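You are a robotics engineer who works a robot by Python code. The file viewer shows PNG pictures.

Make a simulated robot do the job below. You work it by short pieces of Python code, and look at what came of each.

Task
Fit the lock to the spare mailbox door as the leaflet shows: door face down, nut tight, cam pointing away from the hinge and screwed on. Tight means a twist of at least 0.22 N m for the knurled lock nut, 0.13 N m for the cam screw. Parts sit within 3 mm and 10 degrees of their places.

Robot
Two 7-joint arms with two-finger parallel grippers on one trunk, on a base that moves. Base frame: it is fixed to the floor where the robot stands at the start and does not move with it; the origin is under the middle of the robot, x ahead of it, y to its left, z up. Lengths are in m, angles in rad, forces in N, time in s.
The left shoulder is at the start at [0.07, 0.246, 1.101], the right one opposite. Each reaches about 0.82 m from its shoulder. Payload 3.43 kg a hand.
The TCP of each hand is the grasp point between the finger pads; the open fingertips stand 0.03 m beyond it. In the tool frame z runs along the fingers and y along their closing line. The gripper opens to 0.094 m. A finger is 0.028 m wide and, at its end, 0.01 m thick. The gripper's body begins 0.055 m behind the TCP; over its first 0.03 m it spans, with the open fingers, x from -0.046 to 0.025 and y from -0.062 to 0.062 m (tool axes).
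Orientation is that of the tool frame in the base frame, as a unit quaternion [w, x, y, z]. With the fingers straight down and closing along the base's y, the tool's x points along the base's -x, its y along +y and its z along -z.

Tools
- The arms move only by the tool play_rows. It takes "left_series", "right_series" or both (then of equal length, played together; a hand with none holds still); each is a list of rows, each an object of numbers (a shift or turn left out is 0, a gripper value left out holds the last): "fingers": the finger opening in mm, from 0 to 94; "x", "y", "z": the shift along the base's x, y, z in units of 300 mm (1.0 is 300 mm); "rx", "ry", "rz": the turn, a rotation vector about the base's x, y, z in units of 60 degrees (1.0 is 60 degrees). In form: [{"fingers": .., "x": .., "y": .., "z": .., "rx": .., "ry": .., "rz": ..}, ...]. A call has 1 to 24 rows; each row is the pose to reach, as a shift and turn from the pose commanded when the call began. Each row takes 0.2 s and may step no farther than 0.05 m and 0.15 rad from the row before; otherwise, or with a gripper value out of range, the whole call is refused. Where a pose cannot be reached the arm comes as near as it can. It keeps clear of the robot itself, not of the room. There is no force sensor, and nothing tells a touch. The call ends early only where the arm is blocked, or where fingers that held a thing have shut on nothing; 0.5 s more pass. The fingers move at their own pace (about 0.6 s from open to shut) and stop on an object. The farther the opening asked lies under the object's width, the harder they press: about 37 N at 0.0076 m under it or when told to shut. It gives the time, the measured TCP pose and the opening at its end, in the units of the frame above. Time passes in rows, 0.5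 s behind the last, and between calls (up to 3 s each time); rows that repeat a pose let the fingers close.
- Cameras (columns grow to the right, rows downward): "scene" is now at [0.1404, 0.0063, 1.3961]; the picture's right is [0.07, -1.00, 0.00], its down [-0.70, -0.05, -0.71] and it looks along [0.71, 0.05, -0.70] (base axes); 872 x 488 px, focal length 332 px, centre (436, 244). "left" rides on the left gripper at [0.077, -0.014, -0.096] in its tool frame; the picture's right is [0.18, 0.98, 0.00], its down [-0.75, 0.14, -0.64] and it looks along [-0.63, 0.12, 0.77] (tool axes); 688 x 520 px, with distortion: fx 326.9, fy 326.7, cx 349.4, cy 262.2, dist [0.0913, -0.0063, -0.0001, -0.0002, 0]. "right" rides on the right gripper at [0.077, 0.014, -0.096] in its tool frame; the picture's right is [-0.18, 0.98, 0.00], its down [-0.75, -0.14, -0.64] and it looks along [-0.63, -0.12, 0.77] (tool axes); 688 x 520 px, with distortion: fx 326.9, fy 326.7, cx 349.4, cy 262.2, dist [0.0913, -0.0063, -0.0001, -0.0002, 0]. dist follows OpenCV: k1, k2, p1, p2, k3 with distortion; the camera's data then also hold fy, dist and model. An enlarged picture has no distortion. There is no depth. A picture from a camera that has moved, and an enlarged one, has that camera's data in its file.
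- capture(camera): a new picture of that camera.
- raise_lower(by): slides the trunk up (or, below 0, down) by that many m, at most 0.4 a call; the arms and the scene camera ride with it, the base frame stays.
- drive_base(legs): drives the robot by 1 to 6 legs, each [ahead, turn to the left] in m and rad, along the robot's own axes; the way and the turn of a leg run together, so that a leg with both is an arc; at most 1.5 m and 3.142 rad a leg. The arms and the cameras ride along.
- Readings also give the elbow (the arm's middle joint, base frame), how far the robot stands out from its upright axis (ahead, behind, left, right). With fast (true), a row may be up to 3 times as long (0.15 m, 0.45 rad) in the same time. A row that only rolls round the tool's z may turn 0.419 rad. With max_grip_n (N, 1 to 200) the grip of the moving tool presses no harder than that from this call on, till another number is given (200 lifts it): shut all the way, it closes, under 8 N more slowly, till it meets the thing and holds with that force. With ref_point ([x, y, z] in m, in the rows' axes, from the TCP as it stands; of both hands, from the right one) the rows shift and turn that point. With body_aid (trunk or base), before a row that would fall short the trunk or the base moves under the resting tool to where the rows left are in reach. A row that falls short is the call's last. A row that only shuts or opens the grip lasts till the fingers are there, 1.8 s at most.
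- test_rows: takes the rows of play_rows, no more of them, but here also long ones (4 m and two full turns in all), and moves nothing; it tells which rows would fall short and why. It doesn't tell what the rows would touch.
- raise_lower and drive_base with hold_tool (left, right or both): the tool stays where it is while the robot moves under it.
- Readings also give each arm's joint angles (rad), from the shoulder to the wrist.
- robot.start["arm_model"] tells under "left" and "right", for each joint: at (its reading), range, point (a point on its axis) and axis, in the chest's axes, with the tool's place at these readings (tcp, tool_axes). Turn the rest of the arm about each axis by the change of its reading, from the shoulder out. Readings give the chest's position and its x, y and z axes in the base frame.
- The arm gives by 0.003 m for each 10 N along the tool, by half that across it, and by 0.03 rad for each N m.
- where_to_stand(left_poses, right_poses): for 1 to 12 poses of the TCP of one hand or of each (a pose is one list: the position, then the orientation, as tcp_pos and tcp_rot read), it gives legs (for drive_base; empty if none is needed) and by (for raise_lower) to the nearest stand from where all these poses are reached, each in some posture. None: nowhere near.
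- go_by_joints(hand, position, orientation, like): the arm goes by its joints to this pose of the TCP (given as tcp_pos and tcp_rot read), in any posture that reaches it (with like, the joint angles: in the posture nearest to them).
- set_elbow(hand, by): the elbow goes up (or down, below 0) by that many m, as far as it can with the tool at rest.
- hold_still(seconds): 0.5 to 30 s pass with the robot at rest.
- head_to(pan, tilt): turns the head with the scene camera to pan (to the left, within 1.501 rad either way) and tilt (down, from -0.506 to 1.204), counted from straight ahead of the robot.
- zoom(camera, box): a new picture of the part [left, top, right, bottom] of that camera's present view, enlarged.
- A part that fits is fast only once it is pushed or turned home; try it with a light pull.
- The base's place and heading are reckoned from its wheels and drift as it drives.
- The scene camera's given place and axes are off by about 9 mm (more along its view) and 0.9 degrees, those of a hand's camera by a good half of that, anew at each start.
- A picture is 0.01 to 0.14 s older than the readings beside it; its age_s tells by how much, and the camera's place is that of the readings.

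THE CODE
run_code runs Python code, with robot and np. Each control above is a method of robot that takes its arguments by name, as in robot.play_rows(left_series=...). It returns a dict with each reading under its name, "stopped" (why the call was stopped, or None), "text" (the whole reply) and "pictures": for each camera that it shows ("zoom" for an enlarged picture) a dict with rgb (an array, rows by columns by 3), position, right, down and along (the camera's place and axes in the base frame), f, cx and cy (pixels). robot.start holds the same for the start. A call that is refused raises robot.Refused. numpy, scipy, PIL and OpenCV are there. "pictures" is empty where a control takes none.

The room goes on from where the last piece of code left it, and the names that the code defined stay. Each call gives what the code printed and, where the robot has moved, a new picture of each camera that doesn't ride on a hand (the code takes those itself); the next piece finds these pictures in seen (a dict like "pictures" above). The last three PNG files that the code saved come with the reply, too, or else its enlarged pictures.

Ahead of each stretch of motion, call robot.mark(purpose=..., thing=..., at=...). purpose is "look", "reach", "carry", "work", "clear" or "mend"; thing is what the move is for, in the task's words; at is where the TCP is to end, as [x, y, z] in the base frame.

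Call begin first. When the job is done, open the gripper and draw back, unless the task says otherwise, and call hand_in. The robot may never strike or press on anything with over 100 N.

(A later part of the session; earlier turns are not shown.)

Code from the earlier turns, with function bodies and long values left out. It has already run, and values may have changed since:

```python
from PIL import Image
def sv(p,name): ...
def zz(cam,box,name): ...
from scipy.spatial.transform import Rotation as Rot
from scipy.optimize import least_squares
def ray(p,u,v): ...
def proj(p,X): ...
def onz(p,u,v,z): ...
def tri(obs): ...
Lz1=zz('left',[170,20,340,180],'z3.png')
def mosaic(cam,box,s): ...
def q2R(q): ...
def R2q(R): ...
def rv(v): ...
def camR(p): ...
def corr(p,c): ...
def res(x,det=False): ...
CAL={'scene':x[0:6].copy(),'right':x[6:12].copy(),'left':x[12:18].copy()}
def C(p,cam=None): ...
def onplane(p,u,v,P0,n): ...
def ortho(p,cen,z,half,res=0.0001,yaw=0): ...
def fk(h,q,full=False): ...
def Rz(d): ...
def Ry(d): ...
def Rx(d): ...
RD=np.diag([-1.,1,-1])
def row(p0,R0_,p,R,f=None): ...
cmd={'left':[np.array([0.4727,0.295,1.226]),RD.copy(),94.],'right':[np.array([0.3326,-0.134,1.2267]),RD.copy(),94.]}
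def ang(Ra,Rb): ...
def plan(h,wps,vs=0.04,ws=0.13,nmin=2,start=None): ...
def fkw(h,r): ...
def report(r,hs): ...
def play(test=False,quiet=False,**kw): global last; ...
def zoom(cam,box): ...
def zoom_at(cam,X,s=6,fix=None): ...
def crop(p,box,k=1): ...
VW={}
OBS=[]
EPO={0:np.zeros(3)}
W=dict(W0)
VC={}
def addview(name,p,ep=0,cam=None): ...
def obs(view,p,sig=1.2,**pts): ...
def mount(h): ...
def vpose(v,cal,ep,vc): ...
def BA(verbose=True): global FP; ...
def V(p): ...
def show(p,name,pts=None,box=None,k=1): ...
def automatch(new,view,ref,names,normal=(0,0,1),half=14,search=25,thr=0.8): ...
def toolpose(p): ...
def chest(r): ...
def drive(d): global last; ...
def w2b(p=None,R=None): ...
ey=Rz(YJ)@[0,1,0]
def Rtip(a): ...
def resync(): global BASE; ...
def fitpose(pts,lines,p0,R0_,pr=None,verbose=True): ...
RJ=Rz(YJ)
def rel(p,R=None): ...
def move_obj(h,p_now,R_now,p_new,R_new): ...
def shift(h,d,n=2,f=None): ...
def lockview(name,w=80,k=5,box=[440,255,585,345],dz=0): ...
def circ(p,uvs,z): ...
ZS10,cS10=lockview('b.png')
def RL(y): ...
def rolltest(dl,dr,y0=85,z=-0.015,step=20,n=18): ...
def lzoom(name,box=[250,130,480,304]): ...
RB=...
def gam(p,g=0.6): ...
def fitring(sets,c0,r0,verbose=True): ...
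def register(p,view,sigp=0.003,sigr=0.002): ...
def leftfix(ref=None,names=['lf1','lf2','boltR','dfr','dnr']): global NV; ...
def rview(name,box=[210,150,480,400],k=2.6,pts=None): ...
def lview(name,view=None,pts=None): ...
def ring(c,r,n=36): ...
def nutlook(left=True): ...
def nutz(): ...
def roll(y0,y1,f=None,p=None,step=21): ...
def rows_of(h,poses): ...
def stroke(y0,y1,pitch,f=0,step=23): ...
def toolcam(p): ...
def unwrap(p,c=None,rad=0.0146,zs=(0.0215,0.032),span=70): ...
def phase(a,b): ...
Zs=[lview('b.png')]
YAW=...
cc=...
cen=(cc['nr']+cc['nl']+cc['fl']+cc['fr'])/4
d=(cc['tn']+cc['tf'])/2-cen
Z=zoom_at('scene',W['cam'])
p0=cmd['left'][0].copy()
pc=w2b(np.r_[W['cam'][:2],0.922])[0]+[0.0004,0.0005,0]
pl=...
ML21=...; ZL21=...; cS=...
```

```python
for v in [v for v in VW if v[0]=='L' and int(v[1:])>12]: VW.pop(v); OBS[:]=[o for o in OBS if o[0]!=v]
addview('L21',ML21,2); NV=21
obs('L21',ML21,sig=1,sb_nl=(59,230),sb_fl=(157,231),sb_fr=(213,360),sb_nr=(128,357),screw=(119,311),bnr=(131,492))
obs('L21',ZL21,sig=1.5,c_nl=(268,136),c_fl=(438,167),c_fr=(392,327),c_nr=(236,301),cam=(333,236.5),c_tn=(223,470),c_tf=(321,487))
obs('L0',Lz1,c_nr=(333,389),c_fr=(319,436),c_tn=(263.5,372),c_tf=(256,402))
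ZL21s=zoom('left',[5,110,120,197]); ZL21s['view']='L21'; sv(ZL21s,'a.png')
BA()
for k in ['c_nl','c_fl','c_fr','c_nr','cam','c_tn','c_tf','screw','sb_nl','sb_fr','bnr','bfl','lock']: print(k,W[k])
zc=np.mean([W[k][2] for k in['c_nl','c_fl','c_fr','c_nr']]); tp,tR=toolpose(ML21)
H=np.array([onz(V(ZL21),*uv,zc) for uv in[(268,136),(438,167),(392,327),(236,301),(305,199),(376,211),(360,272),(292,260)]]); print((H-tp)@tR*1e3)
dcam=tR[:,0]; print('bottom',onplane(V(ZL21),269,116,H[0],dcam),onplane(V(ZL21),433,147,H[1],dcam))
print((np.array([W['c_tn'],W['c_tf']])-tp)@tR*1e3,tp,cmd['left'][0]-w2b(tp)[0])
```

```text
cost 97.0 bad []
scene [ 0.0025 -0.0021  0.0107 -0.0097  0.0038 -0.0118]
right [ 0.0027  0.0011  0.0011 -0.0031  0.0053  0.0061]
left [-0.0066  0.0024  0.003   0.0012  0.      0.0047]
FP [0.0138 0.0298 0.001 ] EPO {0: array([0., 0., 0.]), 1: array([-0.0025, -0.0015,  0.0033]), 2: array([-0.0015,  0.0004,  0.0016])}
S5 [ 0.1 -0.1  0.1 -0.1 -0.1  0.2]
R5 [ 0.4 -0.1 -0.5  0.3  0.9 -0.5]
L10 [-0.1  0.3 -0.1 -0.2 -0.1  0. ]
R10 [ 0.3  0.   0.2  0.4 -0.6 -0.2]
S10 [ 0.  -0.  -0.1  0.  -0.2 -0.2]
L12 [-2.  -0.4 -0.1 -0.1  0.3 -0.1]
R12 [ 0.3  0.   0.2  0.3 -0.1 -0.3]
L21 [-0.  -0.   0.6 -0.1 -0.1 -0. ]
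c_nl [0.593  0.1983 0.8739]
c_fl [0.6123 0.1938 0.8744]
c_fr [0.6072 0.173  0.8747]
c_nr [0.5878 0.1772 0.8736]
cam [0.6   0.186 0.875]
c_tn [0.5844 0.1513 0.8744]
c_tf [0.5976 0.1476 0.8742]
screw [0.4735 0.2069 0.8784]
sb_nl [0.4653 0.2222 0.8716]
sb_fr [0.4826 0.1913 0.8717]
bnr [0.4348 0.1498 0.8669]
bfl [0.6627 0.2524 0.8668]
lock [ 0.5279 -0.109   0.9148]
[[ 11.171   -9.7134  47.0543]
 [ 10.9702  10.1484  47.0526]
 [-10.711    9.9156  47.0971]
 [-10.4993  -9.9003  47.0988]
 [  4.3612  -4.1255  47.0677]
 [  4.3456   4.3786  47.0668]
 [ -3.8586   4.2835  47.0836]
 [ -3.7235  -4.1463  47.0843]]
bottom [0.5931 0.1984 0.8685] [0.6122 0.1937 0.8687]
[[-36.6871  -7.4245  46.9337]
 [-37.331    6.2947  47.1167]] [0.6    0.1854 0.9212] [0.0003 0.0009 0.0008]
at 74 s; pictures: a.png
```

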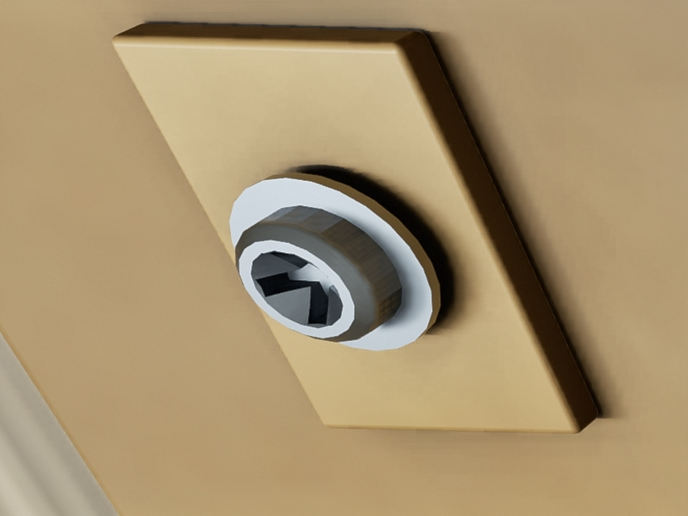

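```python
pg=cmd['left'][0]+[-0.0002,-0.0006,0]; pg[2]=0.8997
r=play(left=plan('left',[(pg,RL(-98.9),32)],vs=0.012)+[(pg,RL(-98.9),0)],max_grip_n=20)
LB2=[295,150,450,267]
ZL22=zoom('left',LB2); sv(gam(ZL22),'a.png')
if 0.016<r['left_finger_gap']<0.022:
    phc=np.array([0.5294,-0.1100,0.9530])
    c=plan('left',[(pg+[0,-0.002,0.055],RL(-98)),(phc+[0.005,0.025,0.012],RL(-90.5)),(phc,RL(-90))],vs=0.035)
    if 'every row' in play(test=True,left=c):
        robot.mark(purpose='carry',thing='cam',at=(phc-[0,0,0.0125]).tolist())
        r=play(left=c)
        ZL23=zoom('left',LB2); sv(gam(ZL23),'a.png'); ZR23=zoom('right',RB); cR23=crop(ZR23,[200,150,500,450],2.6); sv(gam(cR23),'b.png')
        ML23=mosaic('left',[0,0,688,350],2); sv(ML23,'c.png')
```

```text
left t 75.8 cmd [0.6019 0.1844 0.8997] read-cmd mm [ 0.5 -0.7 -0.5] fk-cmd [ 0.5 -1.3  0.1] rot mrad [ 0.  0. -2.] [0.5 0.1 0.2] gap 0.0199 q [1.702, 0.625, 1.344, 1.41, -0.909, -1.733, -0.518]
14 rows: every row is in reach
left t 78.9 cmd [ 0.5294 -0.11    0.953 ] read-cmd mm [-1.9 -0.5 -0.4] fk-cmd [-2.8 -2.2  0.8] rot mrad [-5.5  3.1  0.2] [-4.9  4.3  0. ] gap 0.0199 q [1.82, -0.112, 1.354, 1.096, -0.682, -1.772, 0.054]
at 79 s; pictures: scene, a.png, b.png, c.png
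```

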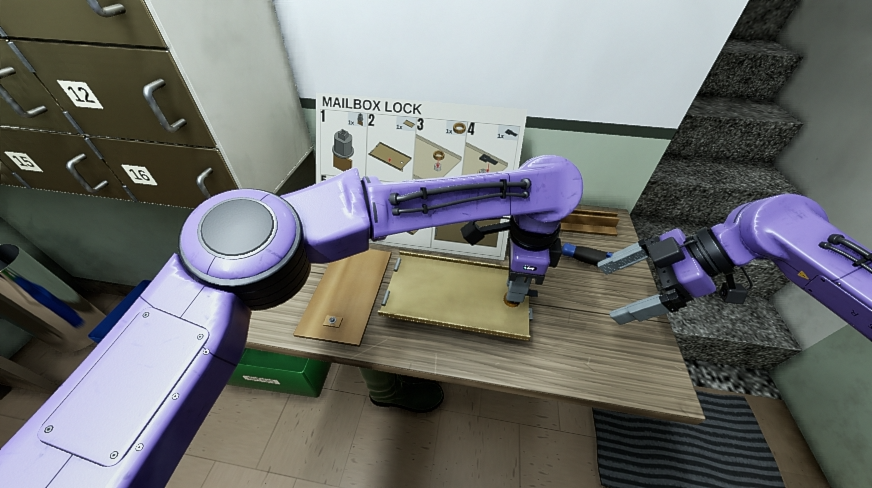

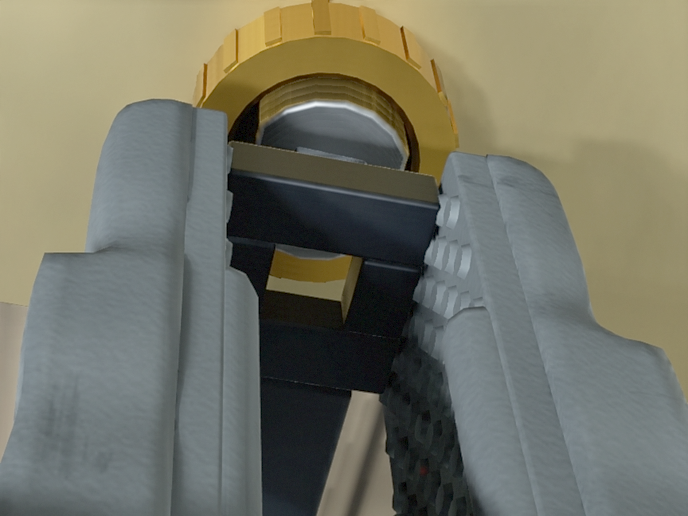

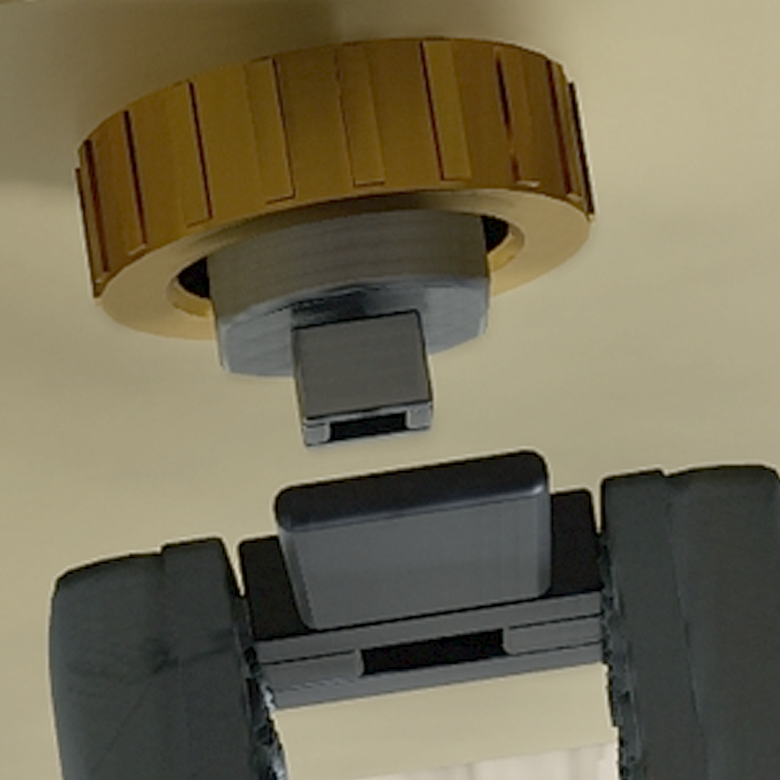

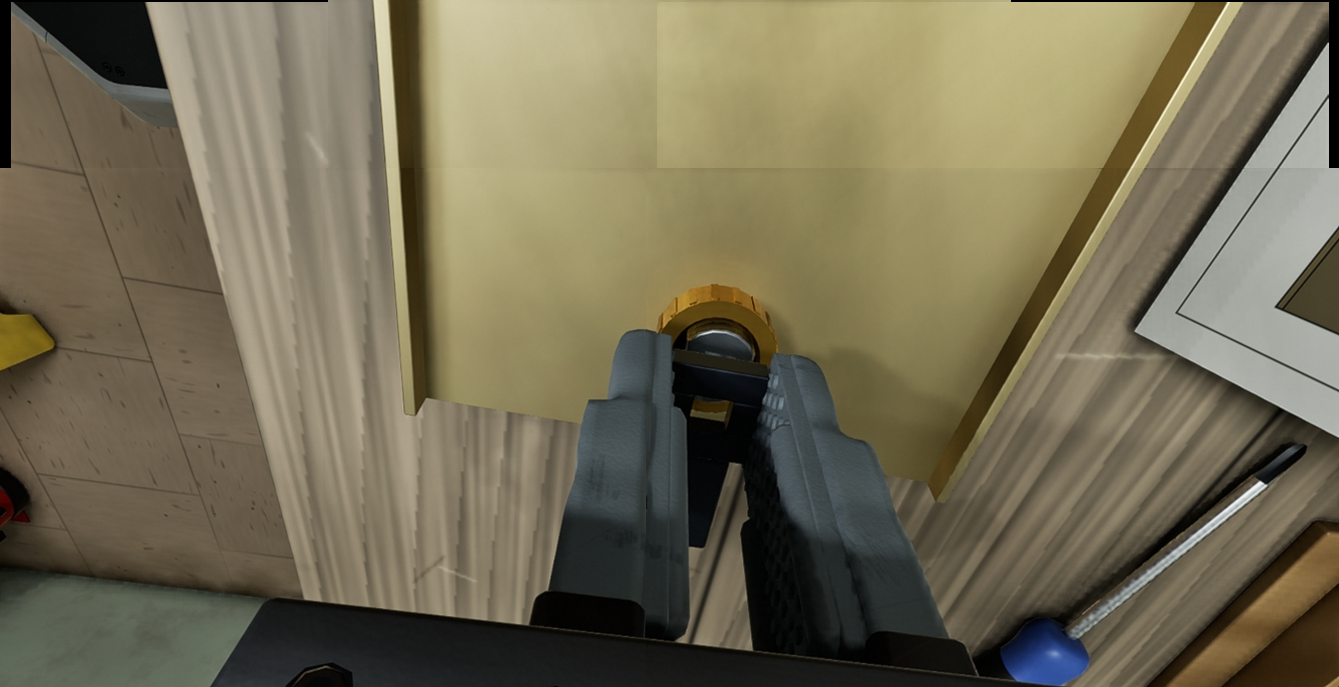

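```python
def Lk(x,y,z): return W['lock']+RJ@np.array([x,y,z])*1e-3
def regview(name,p,pts=(),rings=(),sigp=0.003,sigr=0.0015,verbose=True):
    """pts: (pic,X,uv,sig); rings: (pic,centre,radius,uvs,sig)"""
    addview(name,p,2); v=VW[name]; a=np.linspace(0,2*np.pi,1441)
    def res(x):
        pos,R=vpose(v,CAL[v['cam']],EPO[2],x); r=[]
        def pr(q,X): y=(np.atleast_2d(X)-pos)@R; return y[:,:2]/y[:,2:]*q['f']+[q['cx'],q['cy']]
        for q,X,uv,s in pts: r+=list((pr(q,X)[0]-uv)/s)
        for q,c,rad,uvs,s in rings:
            C_=pr(q,c+np.c_[rad*np.cos(a),rad*np.sin(a),0*a])
            for uv in uvs:
                i=np.argmin(np.linalg.norm(C_[:-1]-uv,axis=1)); d=C_[i+1]-C_[i]; d/=np.linalg.norm(d); e=np.array(uv)-C_[i]; r.append((d[0]*e[1]-d[1]*e[0])/s)
        return np.r_[r,x[:3]/sigp,x[3:]/sigr]
    s=least_squares(res,np.zeros(6),x_scale=0.001,loss='soft_l1',f_scale=1.5); VC[name]=s.x
    for t in list(pts)+list(rings): t[0]['view']=name
    if verbose: print(name,'corr',np.round(s.x*1e3,2),'res',np.round(s.fun[:-6],1))
regview('R23',ZR23,[(cR23,W[k],uv,2) for k,uv in dict(s_fr=(301,420),s_nr=(431,401),s_nl=(435,428),s_fl=(305,448)).items()])
cn=fitring([(cR23,0,[(169,294),(180,310),(205,319),(200,255),(280,217),(380,199),(470,207),(523,240),(505,266)]),(cR23,1,[(104,295),(140,250),(220,217),(330,192),(450,181),(540,188),(590,228),(540,272),(160,336)])],Lk(0,0,-9.6),[(0.0109,0),(0.0144,0)]); print(rel(cn))
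print('nut z',rel(onplane(V(cR23),169,294,W['lock'],ey)),rel(onplane(V(cR23),523,240,W['lock'],ey)))
ZN=-9.6
regview('L23',ML23,[(ML23,W['lf2'],(1135,330),1.5),(ML23,W['sdtip'],(1305,444),2),(ML23,W['dnr'],(405,415),2),(ML23,W['dfr'],(944,503),2),(ZL23,Lk(-3.75,3.7,-5.6),(297,147),1.5),(ZL23,Lk(3.75,3.7,-5.6),(366,159),1.5)],
 [(ZL23,Lk(0,0,ZN),0.0144,[(225,77),(255,52),(297,38),(345,39),(392,56),(425,84)],1.5),(ZL23,Lk(0,0,ZN),0.0109,[(240,114),(275,83),(325,72),(375,86),(408,120),(419,160)],1.5)])
h=0.00415; T=-0.006
campts=lambda L,R_,o=(0,0):[(L,(-h,h,0),(275,243.5)),(L,(h,h,0),(363,258)),(L,(h,-h,0),(341,331)),(L,(-h,-h,T),(265,289)),(L,(h,-h,T),(341,302)),(L,(-0.01,0.011,T),(229,141)),(L,(0.01,0.011,T),(435,176)),(L,(0.01,0.011,0),(440,207))]+([] if R_ is None else
 [(R_,(0.01,-0.011,T),(238,541)),(R_,(-0.01,-0.011,T),(590,489)),(R_,(h,-h,0),(359,650)),(R_,(-h,-h,0),(504,628)),(R_,(-h,h,0),(506,653)),(R_,(h,h,0),(361,675))])
pcm,Rcm=fitpose(campts(ZL23,cR23),[],Lk(-2,0,13),RJ); print('cam top',rel(pcm,Rcm))
tp,tR=toolpose(ML23); CAM_T=tR.T@(pcm-tp); CAM_R=tR.T@Rcm; print('tool',rel(tp),CAM_T,np.degrees(Rot.from_matrix(tR@(RJ@Rz(-90)@RD).T).as_rotvec()))
zd=W['dnr'][2]; a_=onz(V(ML23),405,415,0.9055); b_=onz(V(ML23),944,503,0.9055); print('door',rel(a_),rel(b_),rel(onz(V(ML23),375,2,0.9055)))
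print('spigot base',rel(onz(V(ZL23),297,147,0.9092)),rel(onz(V(ZL23),366,159,0.9092)))
q=V(cS); print('flat',rel(onz(q,336,311,0.9092)),rel(onz(q,451,328,0.9092)),'before',rel(onz(V(cS10),304,434,0.9092)),rel(onz(V(cS10),464,456,0.9092)))
```

```text
R23 corr [ 0.91  1.55 -0.1   0.09 -0.16  0.  ] res [ 0.2  0.3 -0.5 -1.1 -0.7  0.1  1.1  0.5]
rms 1.29 radii [0.0108 0.0145]
[-0.06 -0.93 -9.62]
nut z [10.46 -0.   -9.68] [-10.48  -0.    -9.47]
L23 corr [-0.3   0.25 -1.37 -0.42  0.58 -1.26] res [-0.8  1.3 -1.4  1.3 -0.1  2.8  1.5 -0.6 -2.5  0.4 -1.6  0.4 -0.1  2.   1.7  0.4 -0.4 -1.1 -2.2 -0.7 -0.7 -1.  -1.6 -1.3]
resid [ 1.3  1.4 -0.4  1.5  1.3  2.2 -6.8 -1.  -2.2 -0.7 -0.6 -2.   0.3 -0.3  2.4 -1.8 -2.9  0.9  1.4 -1.9 -0.6  0.9 -0.7  1.  -1.9  0.   2.2 -0.7]
cam top (array([-1.68, -0.86, 14.18]), array([-1.66,  0.05, -0.52]))
tool [-1.56 -0.87 38.25] [ 0.0001 -0.      0.0241] [-0.319   0.2363  0.0631]
door [-73.03 -28.55  -9.28] [ 71.97 -30.93  -9.28] [-71.31  55.41  -9.28]
spigot base [-3.39  3.85 -5.58] [ 3.97  3.81 -5.58]
flat [-8.12  5.66 -5.58] [-8.22 -4.85 -5.58] before [-7.86  5.16 -5.58] [-7.83 -5.08 -5.58]
at 79 s; pictures: none, as the robot has not moved
```

```python
p0=cmd['left'][0].copy(); d=RJ@[-0.0002,-0.0001,-0.0067]
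r=play(left=[(p0+d*0.6,RL(-90.3),0),(p0+d*0.95,RL(-90.4),0),(p0+d,RL(-90.4),0)])
obs('L23',ML23,lf2=proj(V(ML23),W['lf2']),sdtip=proj(V(ML23),W['sdtip']),dnr=proj(V(ML23),W['dnr']),dfr=proj(V(ML23),W['dfr']))
for i,uv in enumerate([(230,68),(272,43),(322,34),(371,42),(413,66)]): W['rib%d'%i]=onz(V(ZL23),*uv,Lk(0,0,-9.8)[2]); obs('L23',ZL23,**{'rib%d'%i:uv})
def camlook(show_=True):
    global NV
    NV+=1; nm='Lc%d'%NV; M=mosaic('left',[0,0,688,350],2); Z=zoom('left',LB2); addview(nm,M,2); VC[nm]=VC['L23'].copy(); Z['view']=nm
    automatch(M,nm,ML23,['lf2','sdtip','dnr','dfr'],thr=0.7); automatch(Z,nm,ZL23,['rib%d'%i for i in range(5)],thr=0.7,search=18); register(M,nm)
    tp,tR=toolpose(M); pc_,Rc_=tp+tR@CAM_T,tR@CAM_R; print('cam top',rel(pc_,Rc_),'tool',rel(tp))
    show(gam(Z),'a.png',[W[k] for k in('s_fr','s_nr','s_nl','s_fl')],box=[190,30,490,400],k=2.2)
    ZR=zoom('right',RB); c=crop(ZR,[200,150,500,450],2.6); sv(gam(c),'b.png'); return M,Z,c,rel(pc_)
M,Z,c,o=camlook()
```

```text
left t 79.8 cmd [ 0.5292 -0.1101  0.9463] read-cmd mm [ 0.1 -0.9 -0.8] fk-cmd [-1.4 -2.4 -0.5] rot mrad [-3.9  7.3 -1.3] [-4.   5.4 -1.2] gap 0.0199 q [1.806, -0.117, 1.346, 1.089, -0.695, -1.759, 0.037]
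Lc22 n 8 corr [-1.67  0.44  0.06 -0.24  0.04  0.2 ] max res 1.3
cam top (array([-0.51, -0.87,  6.61]), array([-1.6 ,  0.14, -0.96])) tool [-0.34 -0.9  30.68]
at 80 s; pictures: scene, a.png, b.png
```

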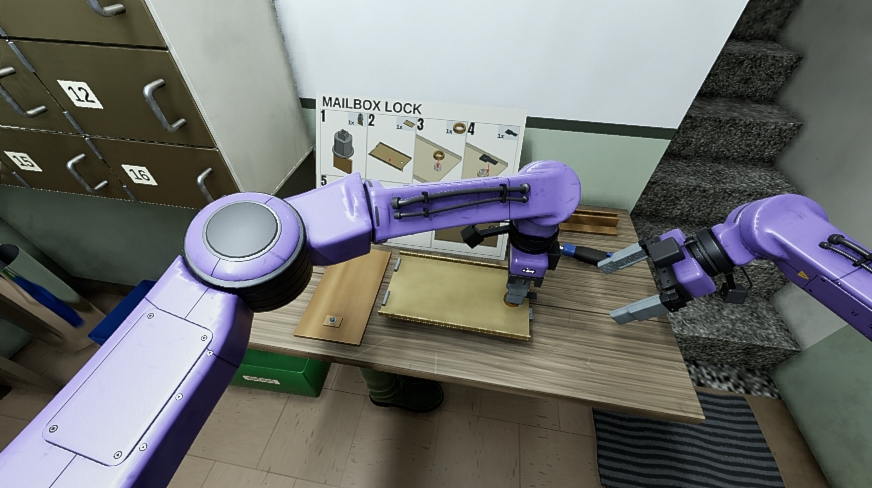

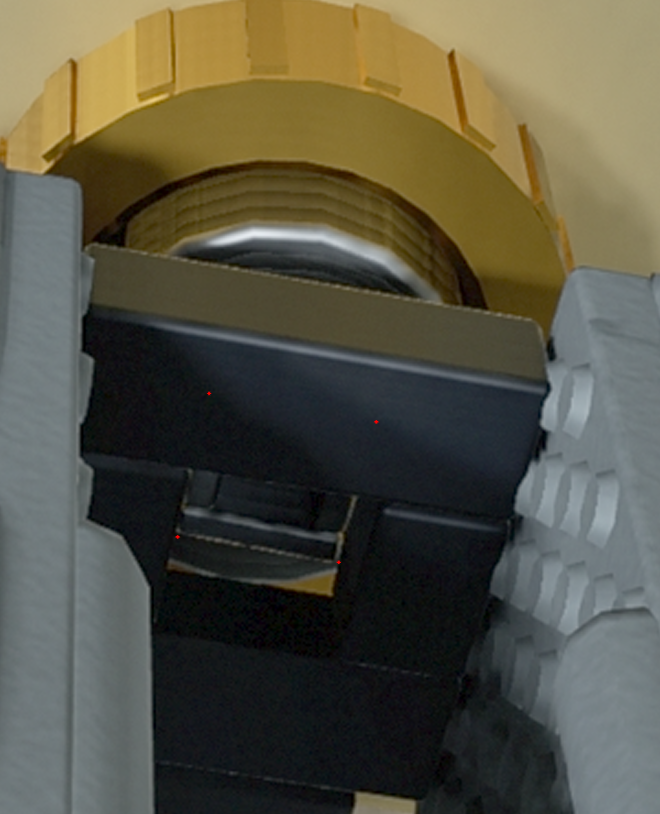

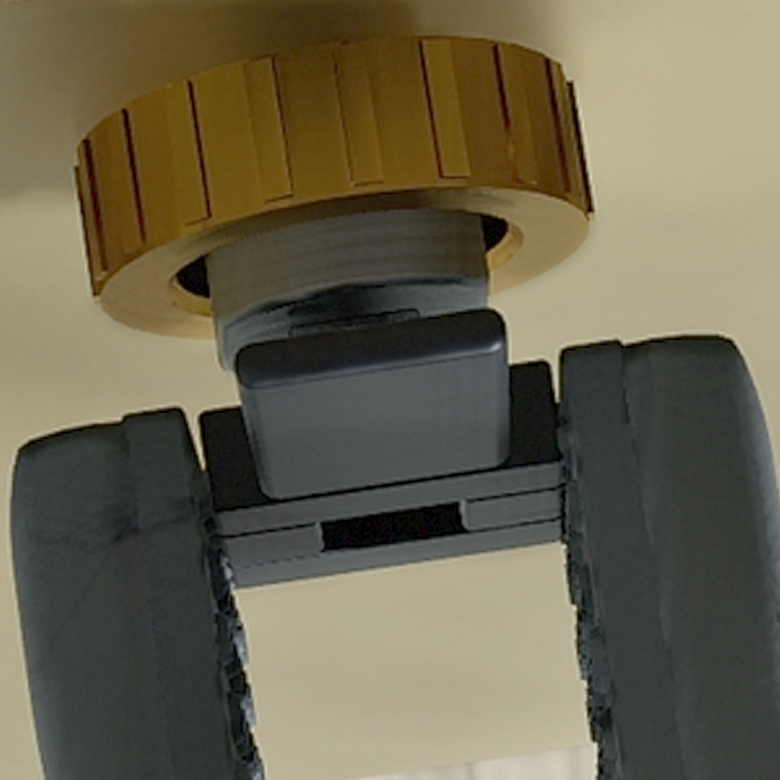

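```python
r=play(left=shift('left',RJ@[0.0003,0.0005,0.0001],1)); M,Z,c,o=camlook()
```

```text
left t 80.3 cmd [ 0.5295 -0.1096  0.9464] read-cmd mm [-0.1 -0.9 -0.4] fk-cmd [-0.7 -1.6  0.3] rot mrad [-6.9  4.6 -2.8] [-4.3  3.9  0.8] gap 0.0199 q [1.808, -0.113, 1.346, 1.091, -0.695, -1.759, 0.037]
Lc23 n 8 corr [-1.61  0.48 -0.66 -0.26  0.65 -0.82] max res 1.8
cam top (array([-0.41, -0.31,  7.27]), array([-1.59,  0.11, -1.02])) tool [-0.26 -0.35 31.34]
at 80 s; pictures: scene, a.png, b.png
```

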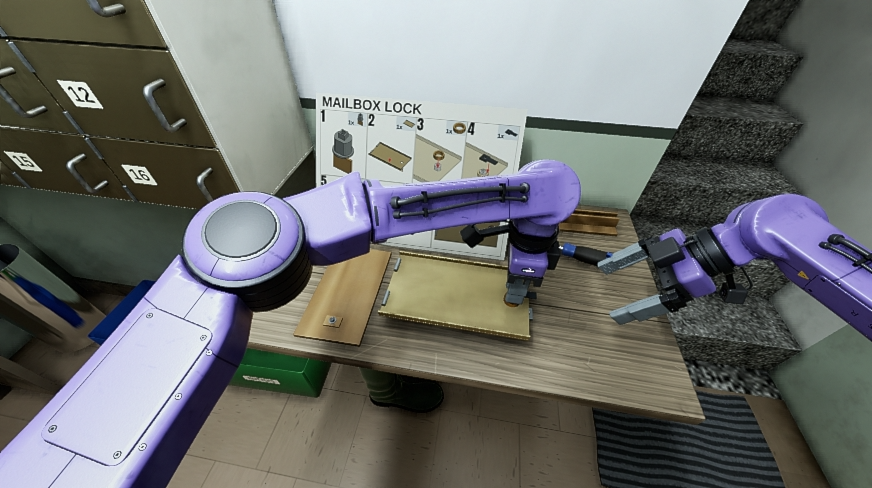

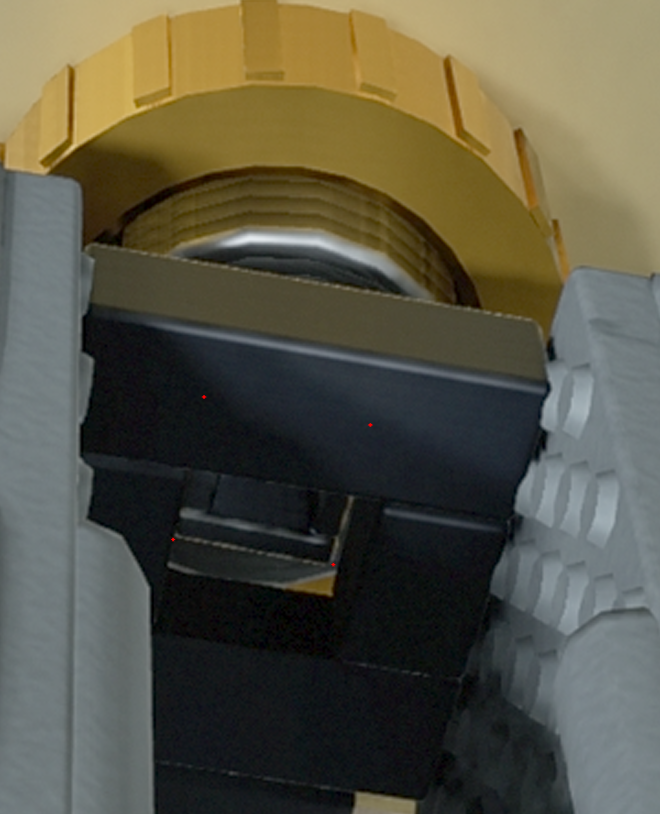

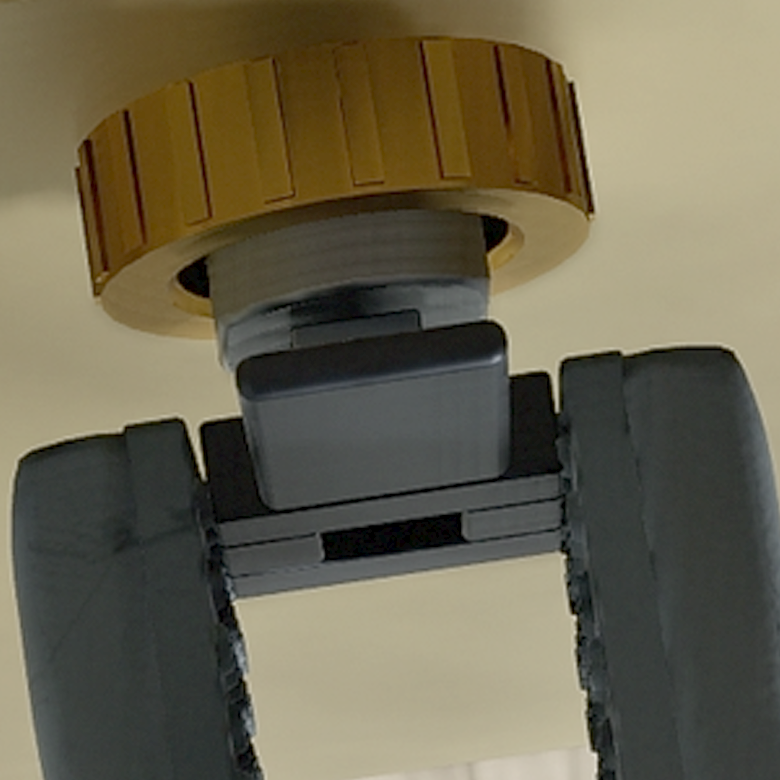

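```python
p0,R0l,_=cmd['left']; dd=RJ@[0.0004,0.0003,0]
r=play(left=[(p0+dd+[0,0,z],R0l,0) for z in(-0.0003,-0.0015,-0.0035)]); M,Z,c,o=camlook()
```

```text
left t 81.0 cmd [ 0.53   -0.1093  0.9429] read-cmd mm [-0.9 -0.1  2.8] fk-cmd [-0.7 -1.4  2.8] rot mrad [-6.9  4.6 -1.3] [-5.2  4.3 -1.4] gap 0.0199 q [1.806, -0.113, 1.344, 1.089, -0.696, -1.756, 0.031]
Lc24 n 7 corr [-0.81  0.03  0.12 -0.25  0.6  -0.67] max res 2.2
cam top (array([0.67, 0.72, 6.24]), array([-1.65,  0.1 , -0.98])) tool [ 0.81  0.7  30.3 ]
at 81 s; pictures: scene, a.png, b.png
```

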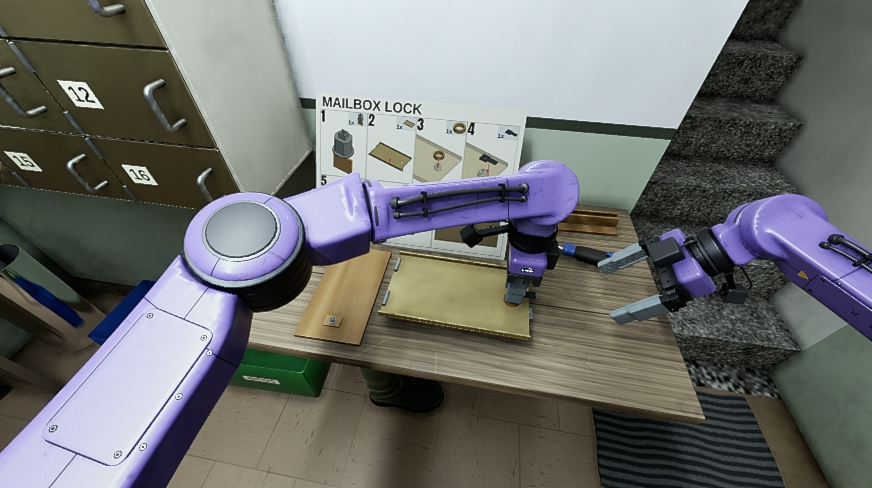

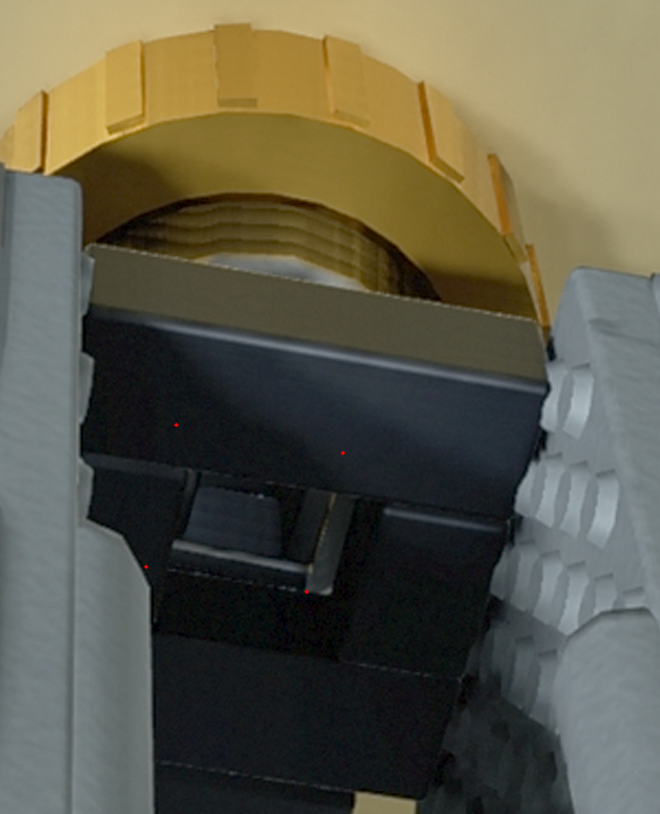

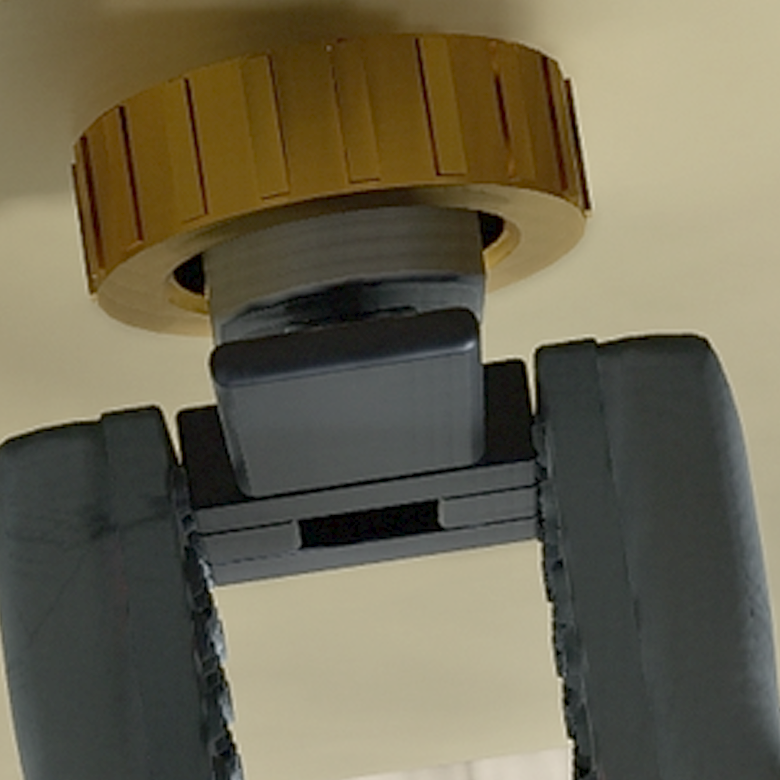

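```python
p0,R0l,_=cmd['left']; dd=RJ@[-0.0007,-0.0008,0]
r=play(left=[(p0+dd*t+[0,0,z],R0l,0) for t,z in((0.3,0.001),(0.65,0.001),(1,0.001))]); M,Z,c,o=camlook()
```

```text
left t 81.7 cmd [ 0.5292 -0.1101  0.9439] read-cmd mm [-0.1  0.7  1.8] fk-cmd [ 0.6 -0.5  2. ] rot mrad [-6.9  4.6 -1.3] [-5.8  3.7  0.5] gap 0.0199 q [1.806, -0.113, 1.344, 1.087, -0.696, -1.756, 0.031]
Lc25 n 7 corr [-0.85  0.09  0.11 -0.28  0.69 -0.66] max res 1.9
cam top (array([0.67, 0.7 , 6.21]), array([-1.64,  0.09, -0.96])) tool [ 0.82  0.68 30.28]
at 82 s; pictures: scene, a.png, b.png
```

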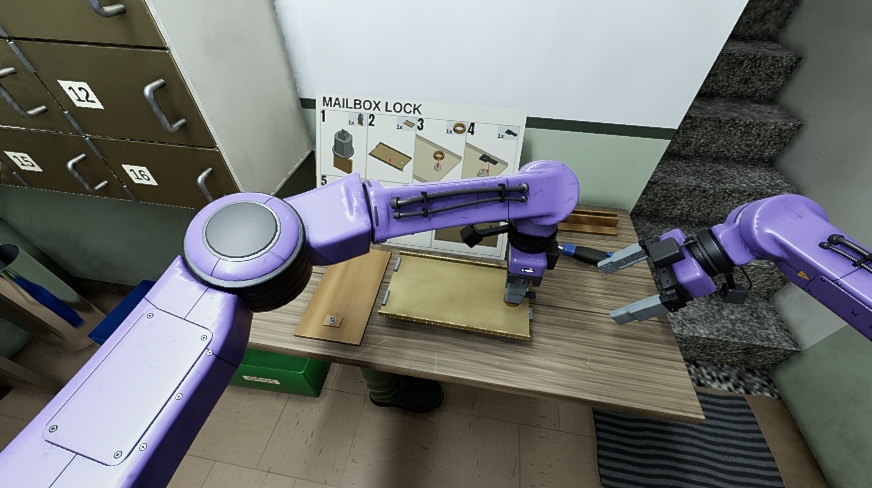

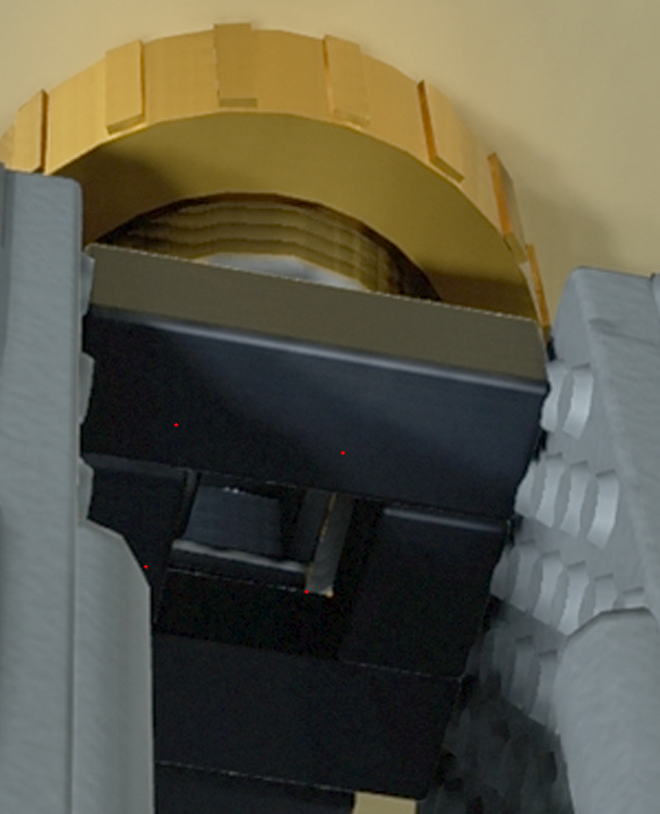

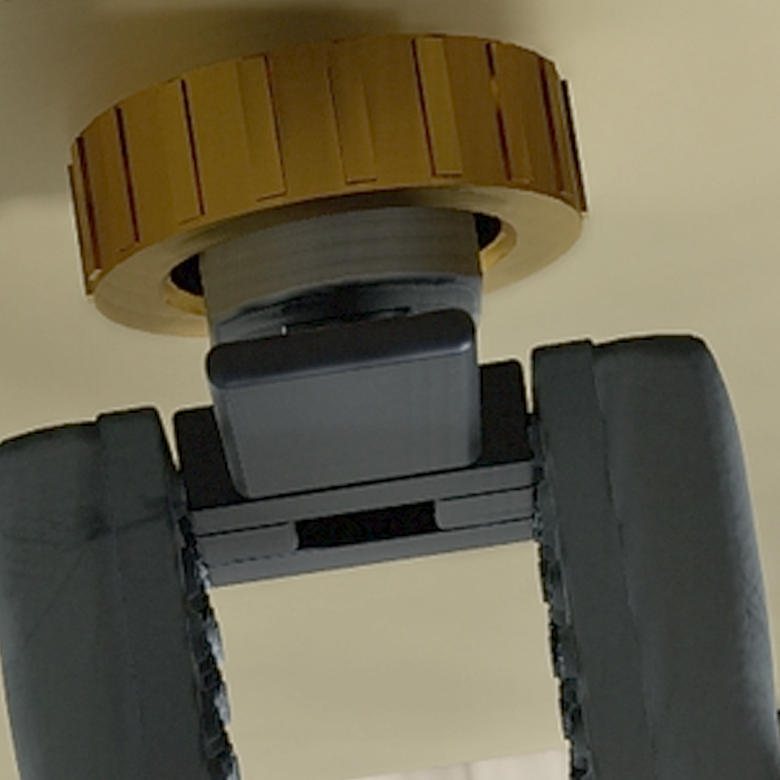

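```python
r=play(left=shift('left',[0,0,0.0014],2)); M,Z,c,o=camlook()
```

```text
left t 82.4 cmd [ 0.5292 -0.1101  0.9453] read-cmd mm [ 0.4 -1.7 -1.1] fk-cmd [-0.5 -1.9 -0.7] rot mrad [-3.9  7.3 -2.8] [-3.   4.9 -2.9] gap 0.0199 q [1.806, -0.117, 1.342, 1.087, -0.695, -1.756, 0.031]
Lc26 n 4 corr [-0.39  0.93 -0.77  1.82  0.97  0.46] max res 21.0
cam top (array([ 0.69, -1.5 ,  5.73]), array([-1.43,  0.24, -0.93])) tool [ 0.89 -1.61 29.79]
at 82 s; pictures: scene, a.png, b.png
```

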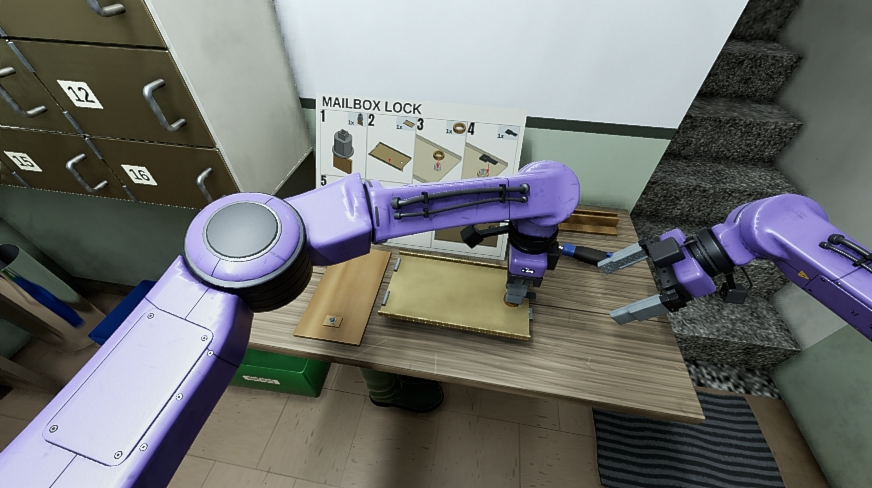

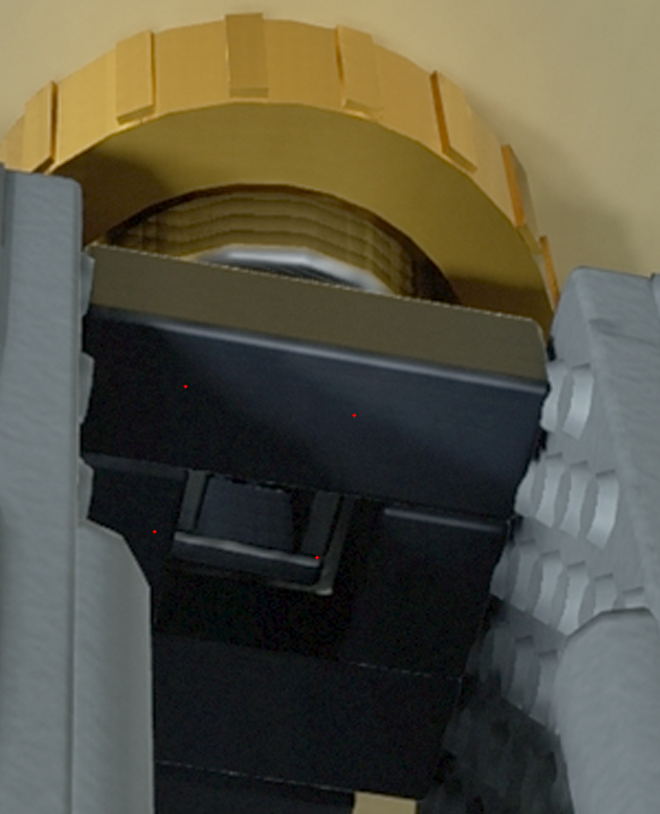

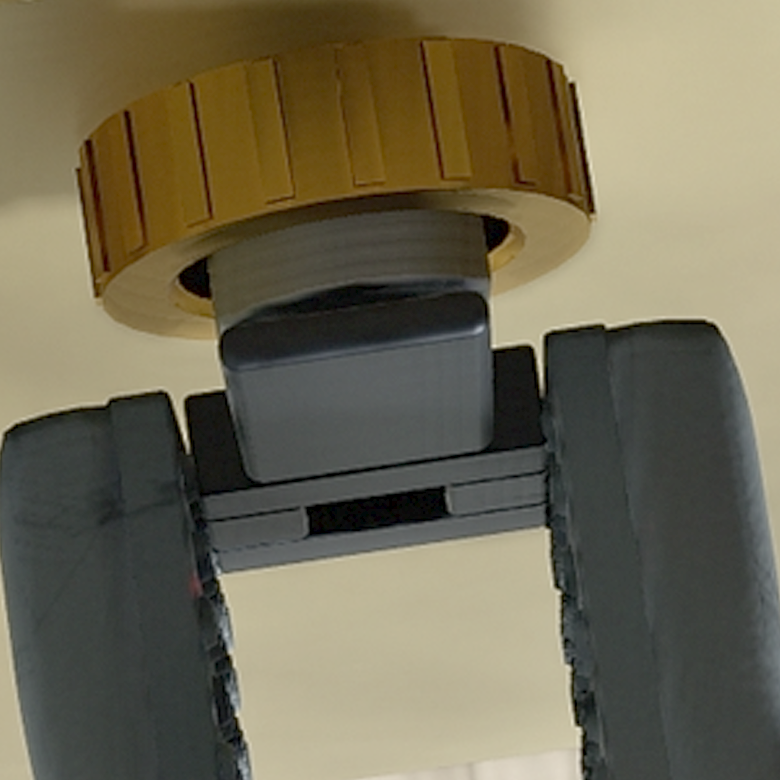

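```python
p0,R0l,_=cmd['left']
robot.mark(purpose='work',thing='cam',at=[float(p0[0]),float(p0[1]),0.9375])
r=play(left=[(np.r_[p0[:2],z],R0l,0) for z in(0.9435,0.941,0.939,0.9375)])
Z=zoom('left',LB2); show(gam(Z),'a.png',box=[190,30,490,400],k=2.2); ZR=zoom('right',RB); c=crop(ZR,[200,150,500,450],2.6); sv(gam(c),'b.png')
```

```text
left t 83.3 cmd [ 0.5292 -0.1101  0.9375] read-cmd mm [-0.2 -0.5  1.3] fk-cmd [-0.5 -1.6  2.2] rot mrad [-4.   4.4 -1.3] [-4.   3.5 -2.2] gap 0.0199 q [1.799, -0.117, 1.335, 1.089, -0.705, -1.742, 0.026]
at 83 s; pictures: scene, a.png, b.png
```

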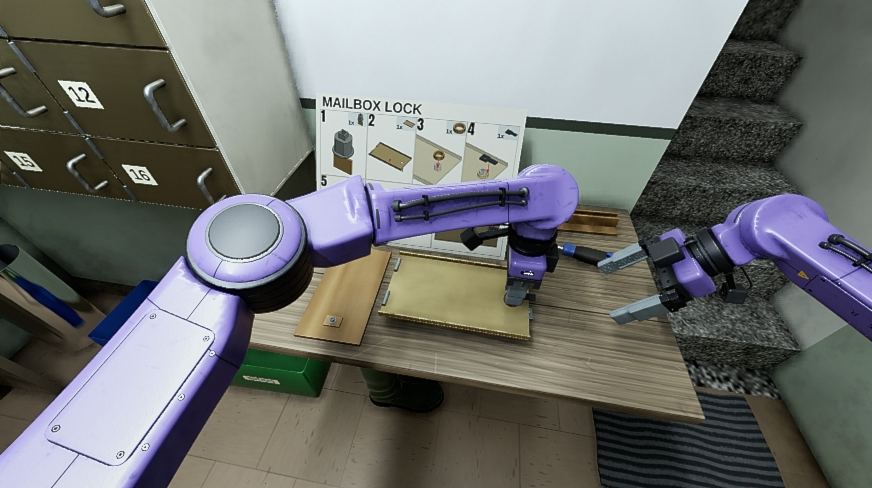

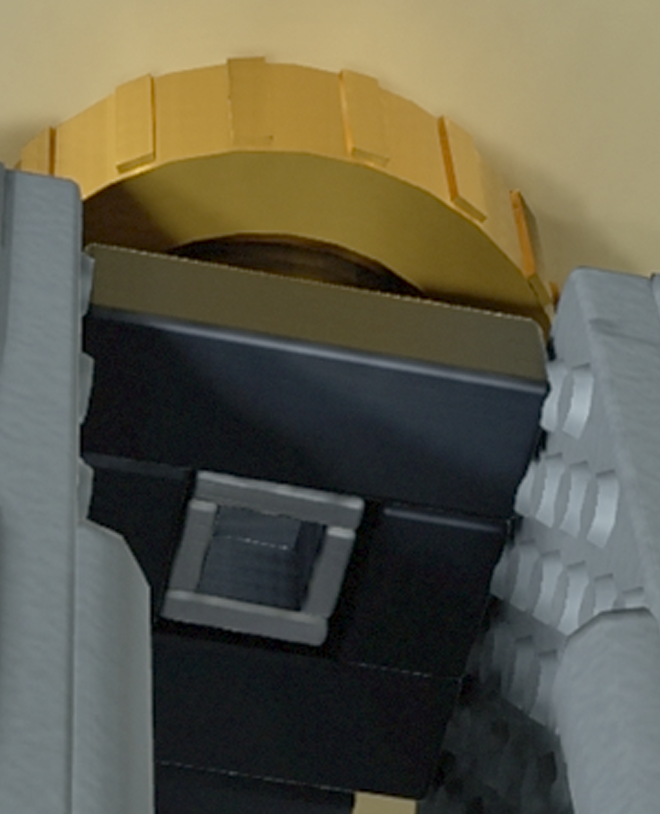

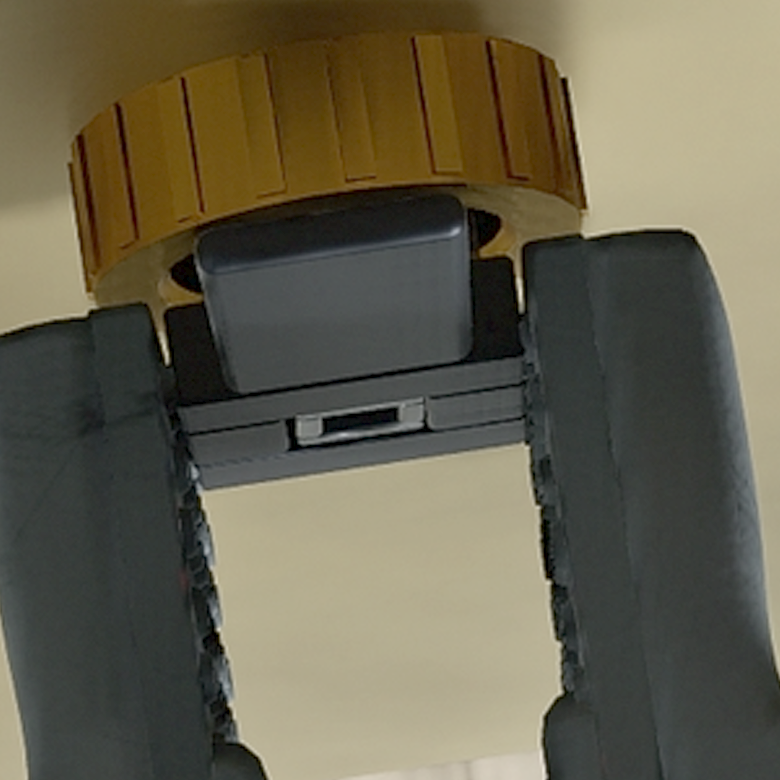

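```python
print('washer',circ(ZL21s,[(230,215),(255,181),(295,177),(350,200),(405,247),(432,300),(420,337),(375,351)],0.8735),circ(ZL21s,[(230,215),(255,181),(295,177),(350,200),(405,247),(432,300),(420,337),(375,351)],0.8740))
print('head top',circ(ZL21s,[(239,265),(250,244),(275,240),(320,260),(350,295),(352,325),(330,338),(285,328),(250,295)],0.8784))
print('head base',circ(ZL21s,[(275,210),(305,206),(350,225),(385,257),(402,290),(395,312)],0.8738))
p0=cmd['left'][0].copy(); p0[2]=0.9395; ps=w2b(np.r_[W['screw'][:2],0.921])[0]+[0.0003,0.0006,0]
pl=[(p0,RL(-90.4),32)]+plan('left',[(p0+[0,0,0.025],RL(-90),32),(ps+[0.003,-0.025,0.036],RL(-6),28),(ps,RL(0),24)],start=[p0,RL(-90.4),32],vs=0.035)
if 'every row' in play(test=True,left=pl):
    robot.mark(purpose='reach',thing='cam screw',at=(ps-[0,0,0.016]).tolist())
    r=play(left=pl)
    ML30=mosaic('left',[0,0,688,350],2); ZL30=zoom('left',[280,130,452,260]); sv(gam(ZL30,0.8),'a.png')
    ZS,cS=lockview('b.png',w=140,k=2.8,dz=-0.006); ZR30=zoom('right',RB); cR30=crop(ZR30,[200,150,500,450],2.6); sv(gam(cR30),'c.png')
```

```text
washer (array([0.4725, 0.2062, 0.8735]), np.float64(0.006614733618601403), np.float64(0.00016548773887009073)) (array([0.4729, 0.2064, 0.874 ]), np.float64(0.006591578552709938), np.float64(0.00016490844428868143))
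head top (array([0.4734, 0.2065, 0.8784]), np.float64(0.0036633941925903494), np.float64(9.14005668566282e-05))
head base (array([0.4726, 0.2062, 0.8738]), np.float64(0.0046627823087638885), np.float64(0.00013348929817955102))
19 rows: every row is in reach
left t 87.7 cmd [0.4757 0.2063 0.921 ] read-cmd mm [ 0.1 -1.8 -0.1] fk-cmd [-0.7 -2.1  1. ] rot mrad [0.  0.  0.5] [ 0.  -0.1  0.9] gap 0.0255 q [2.238, 0.843, 0.838, 2.014, -0.836, -1.449, 1.283]
at 88 s; pictures: scene, a.png, b.png, c.png
```

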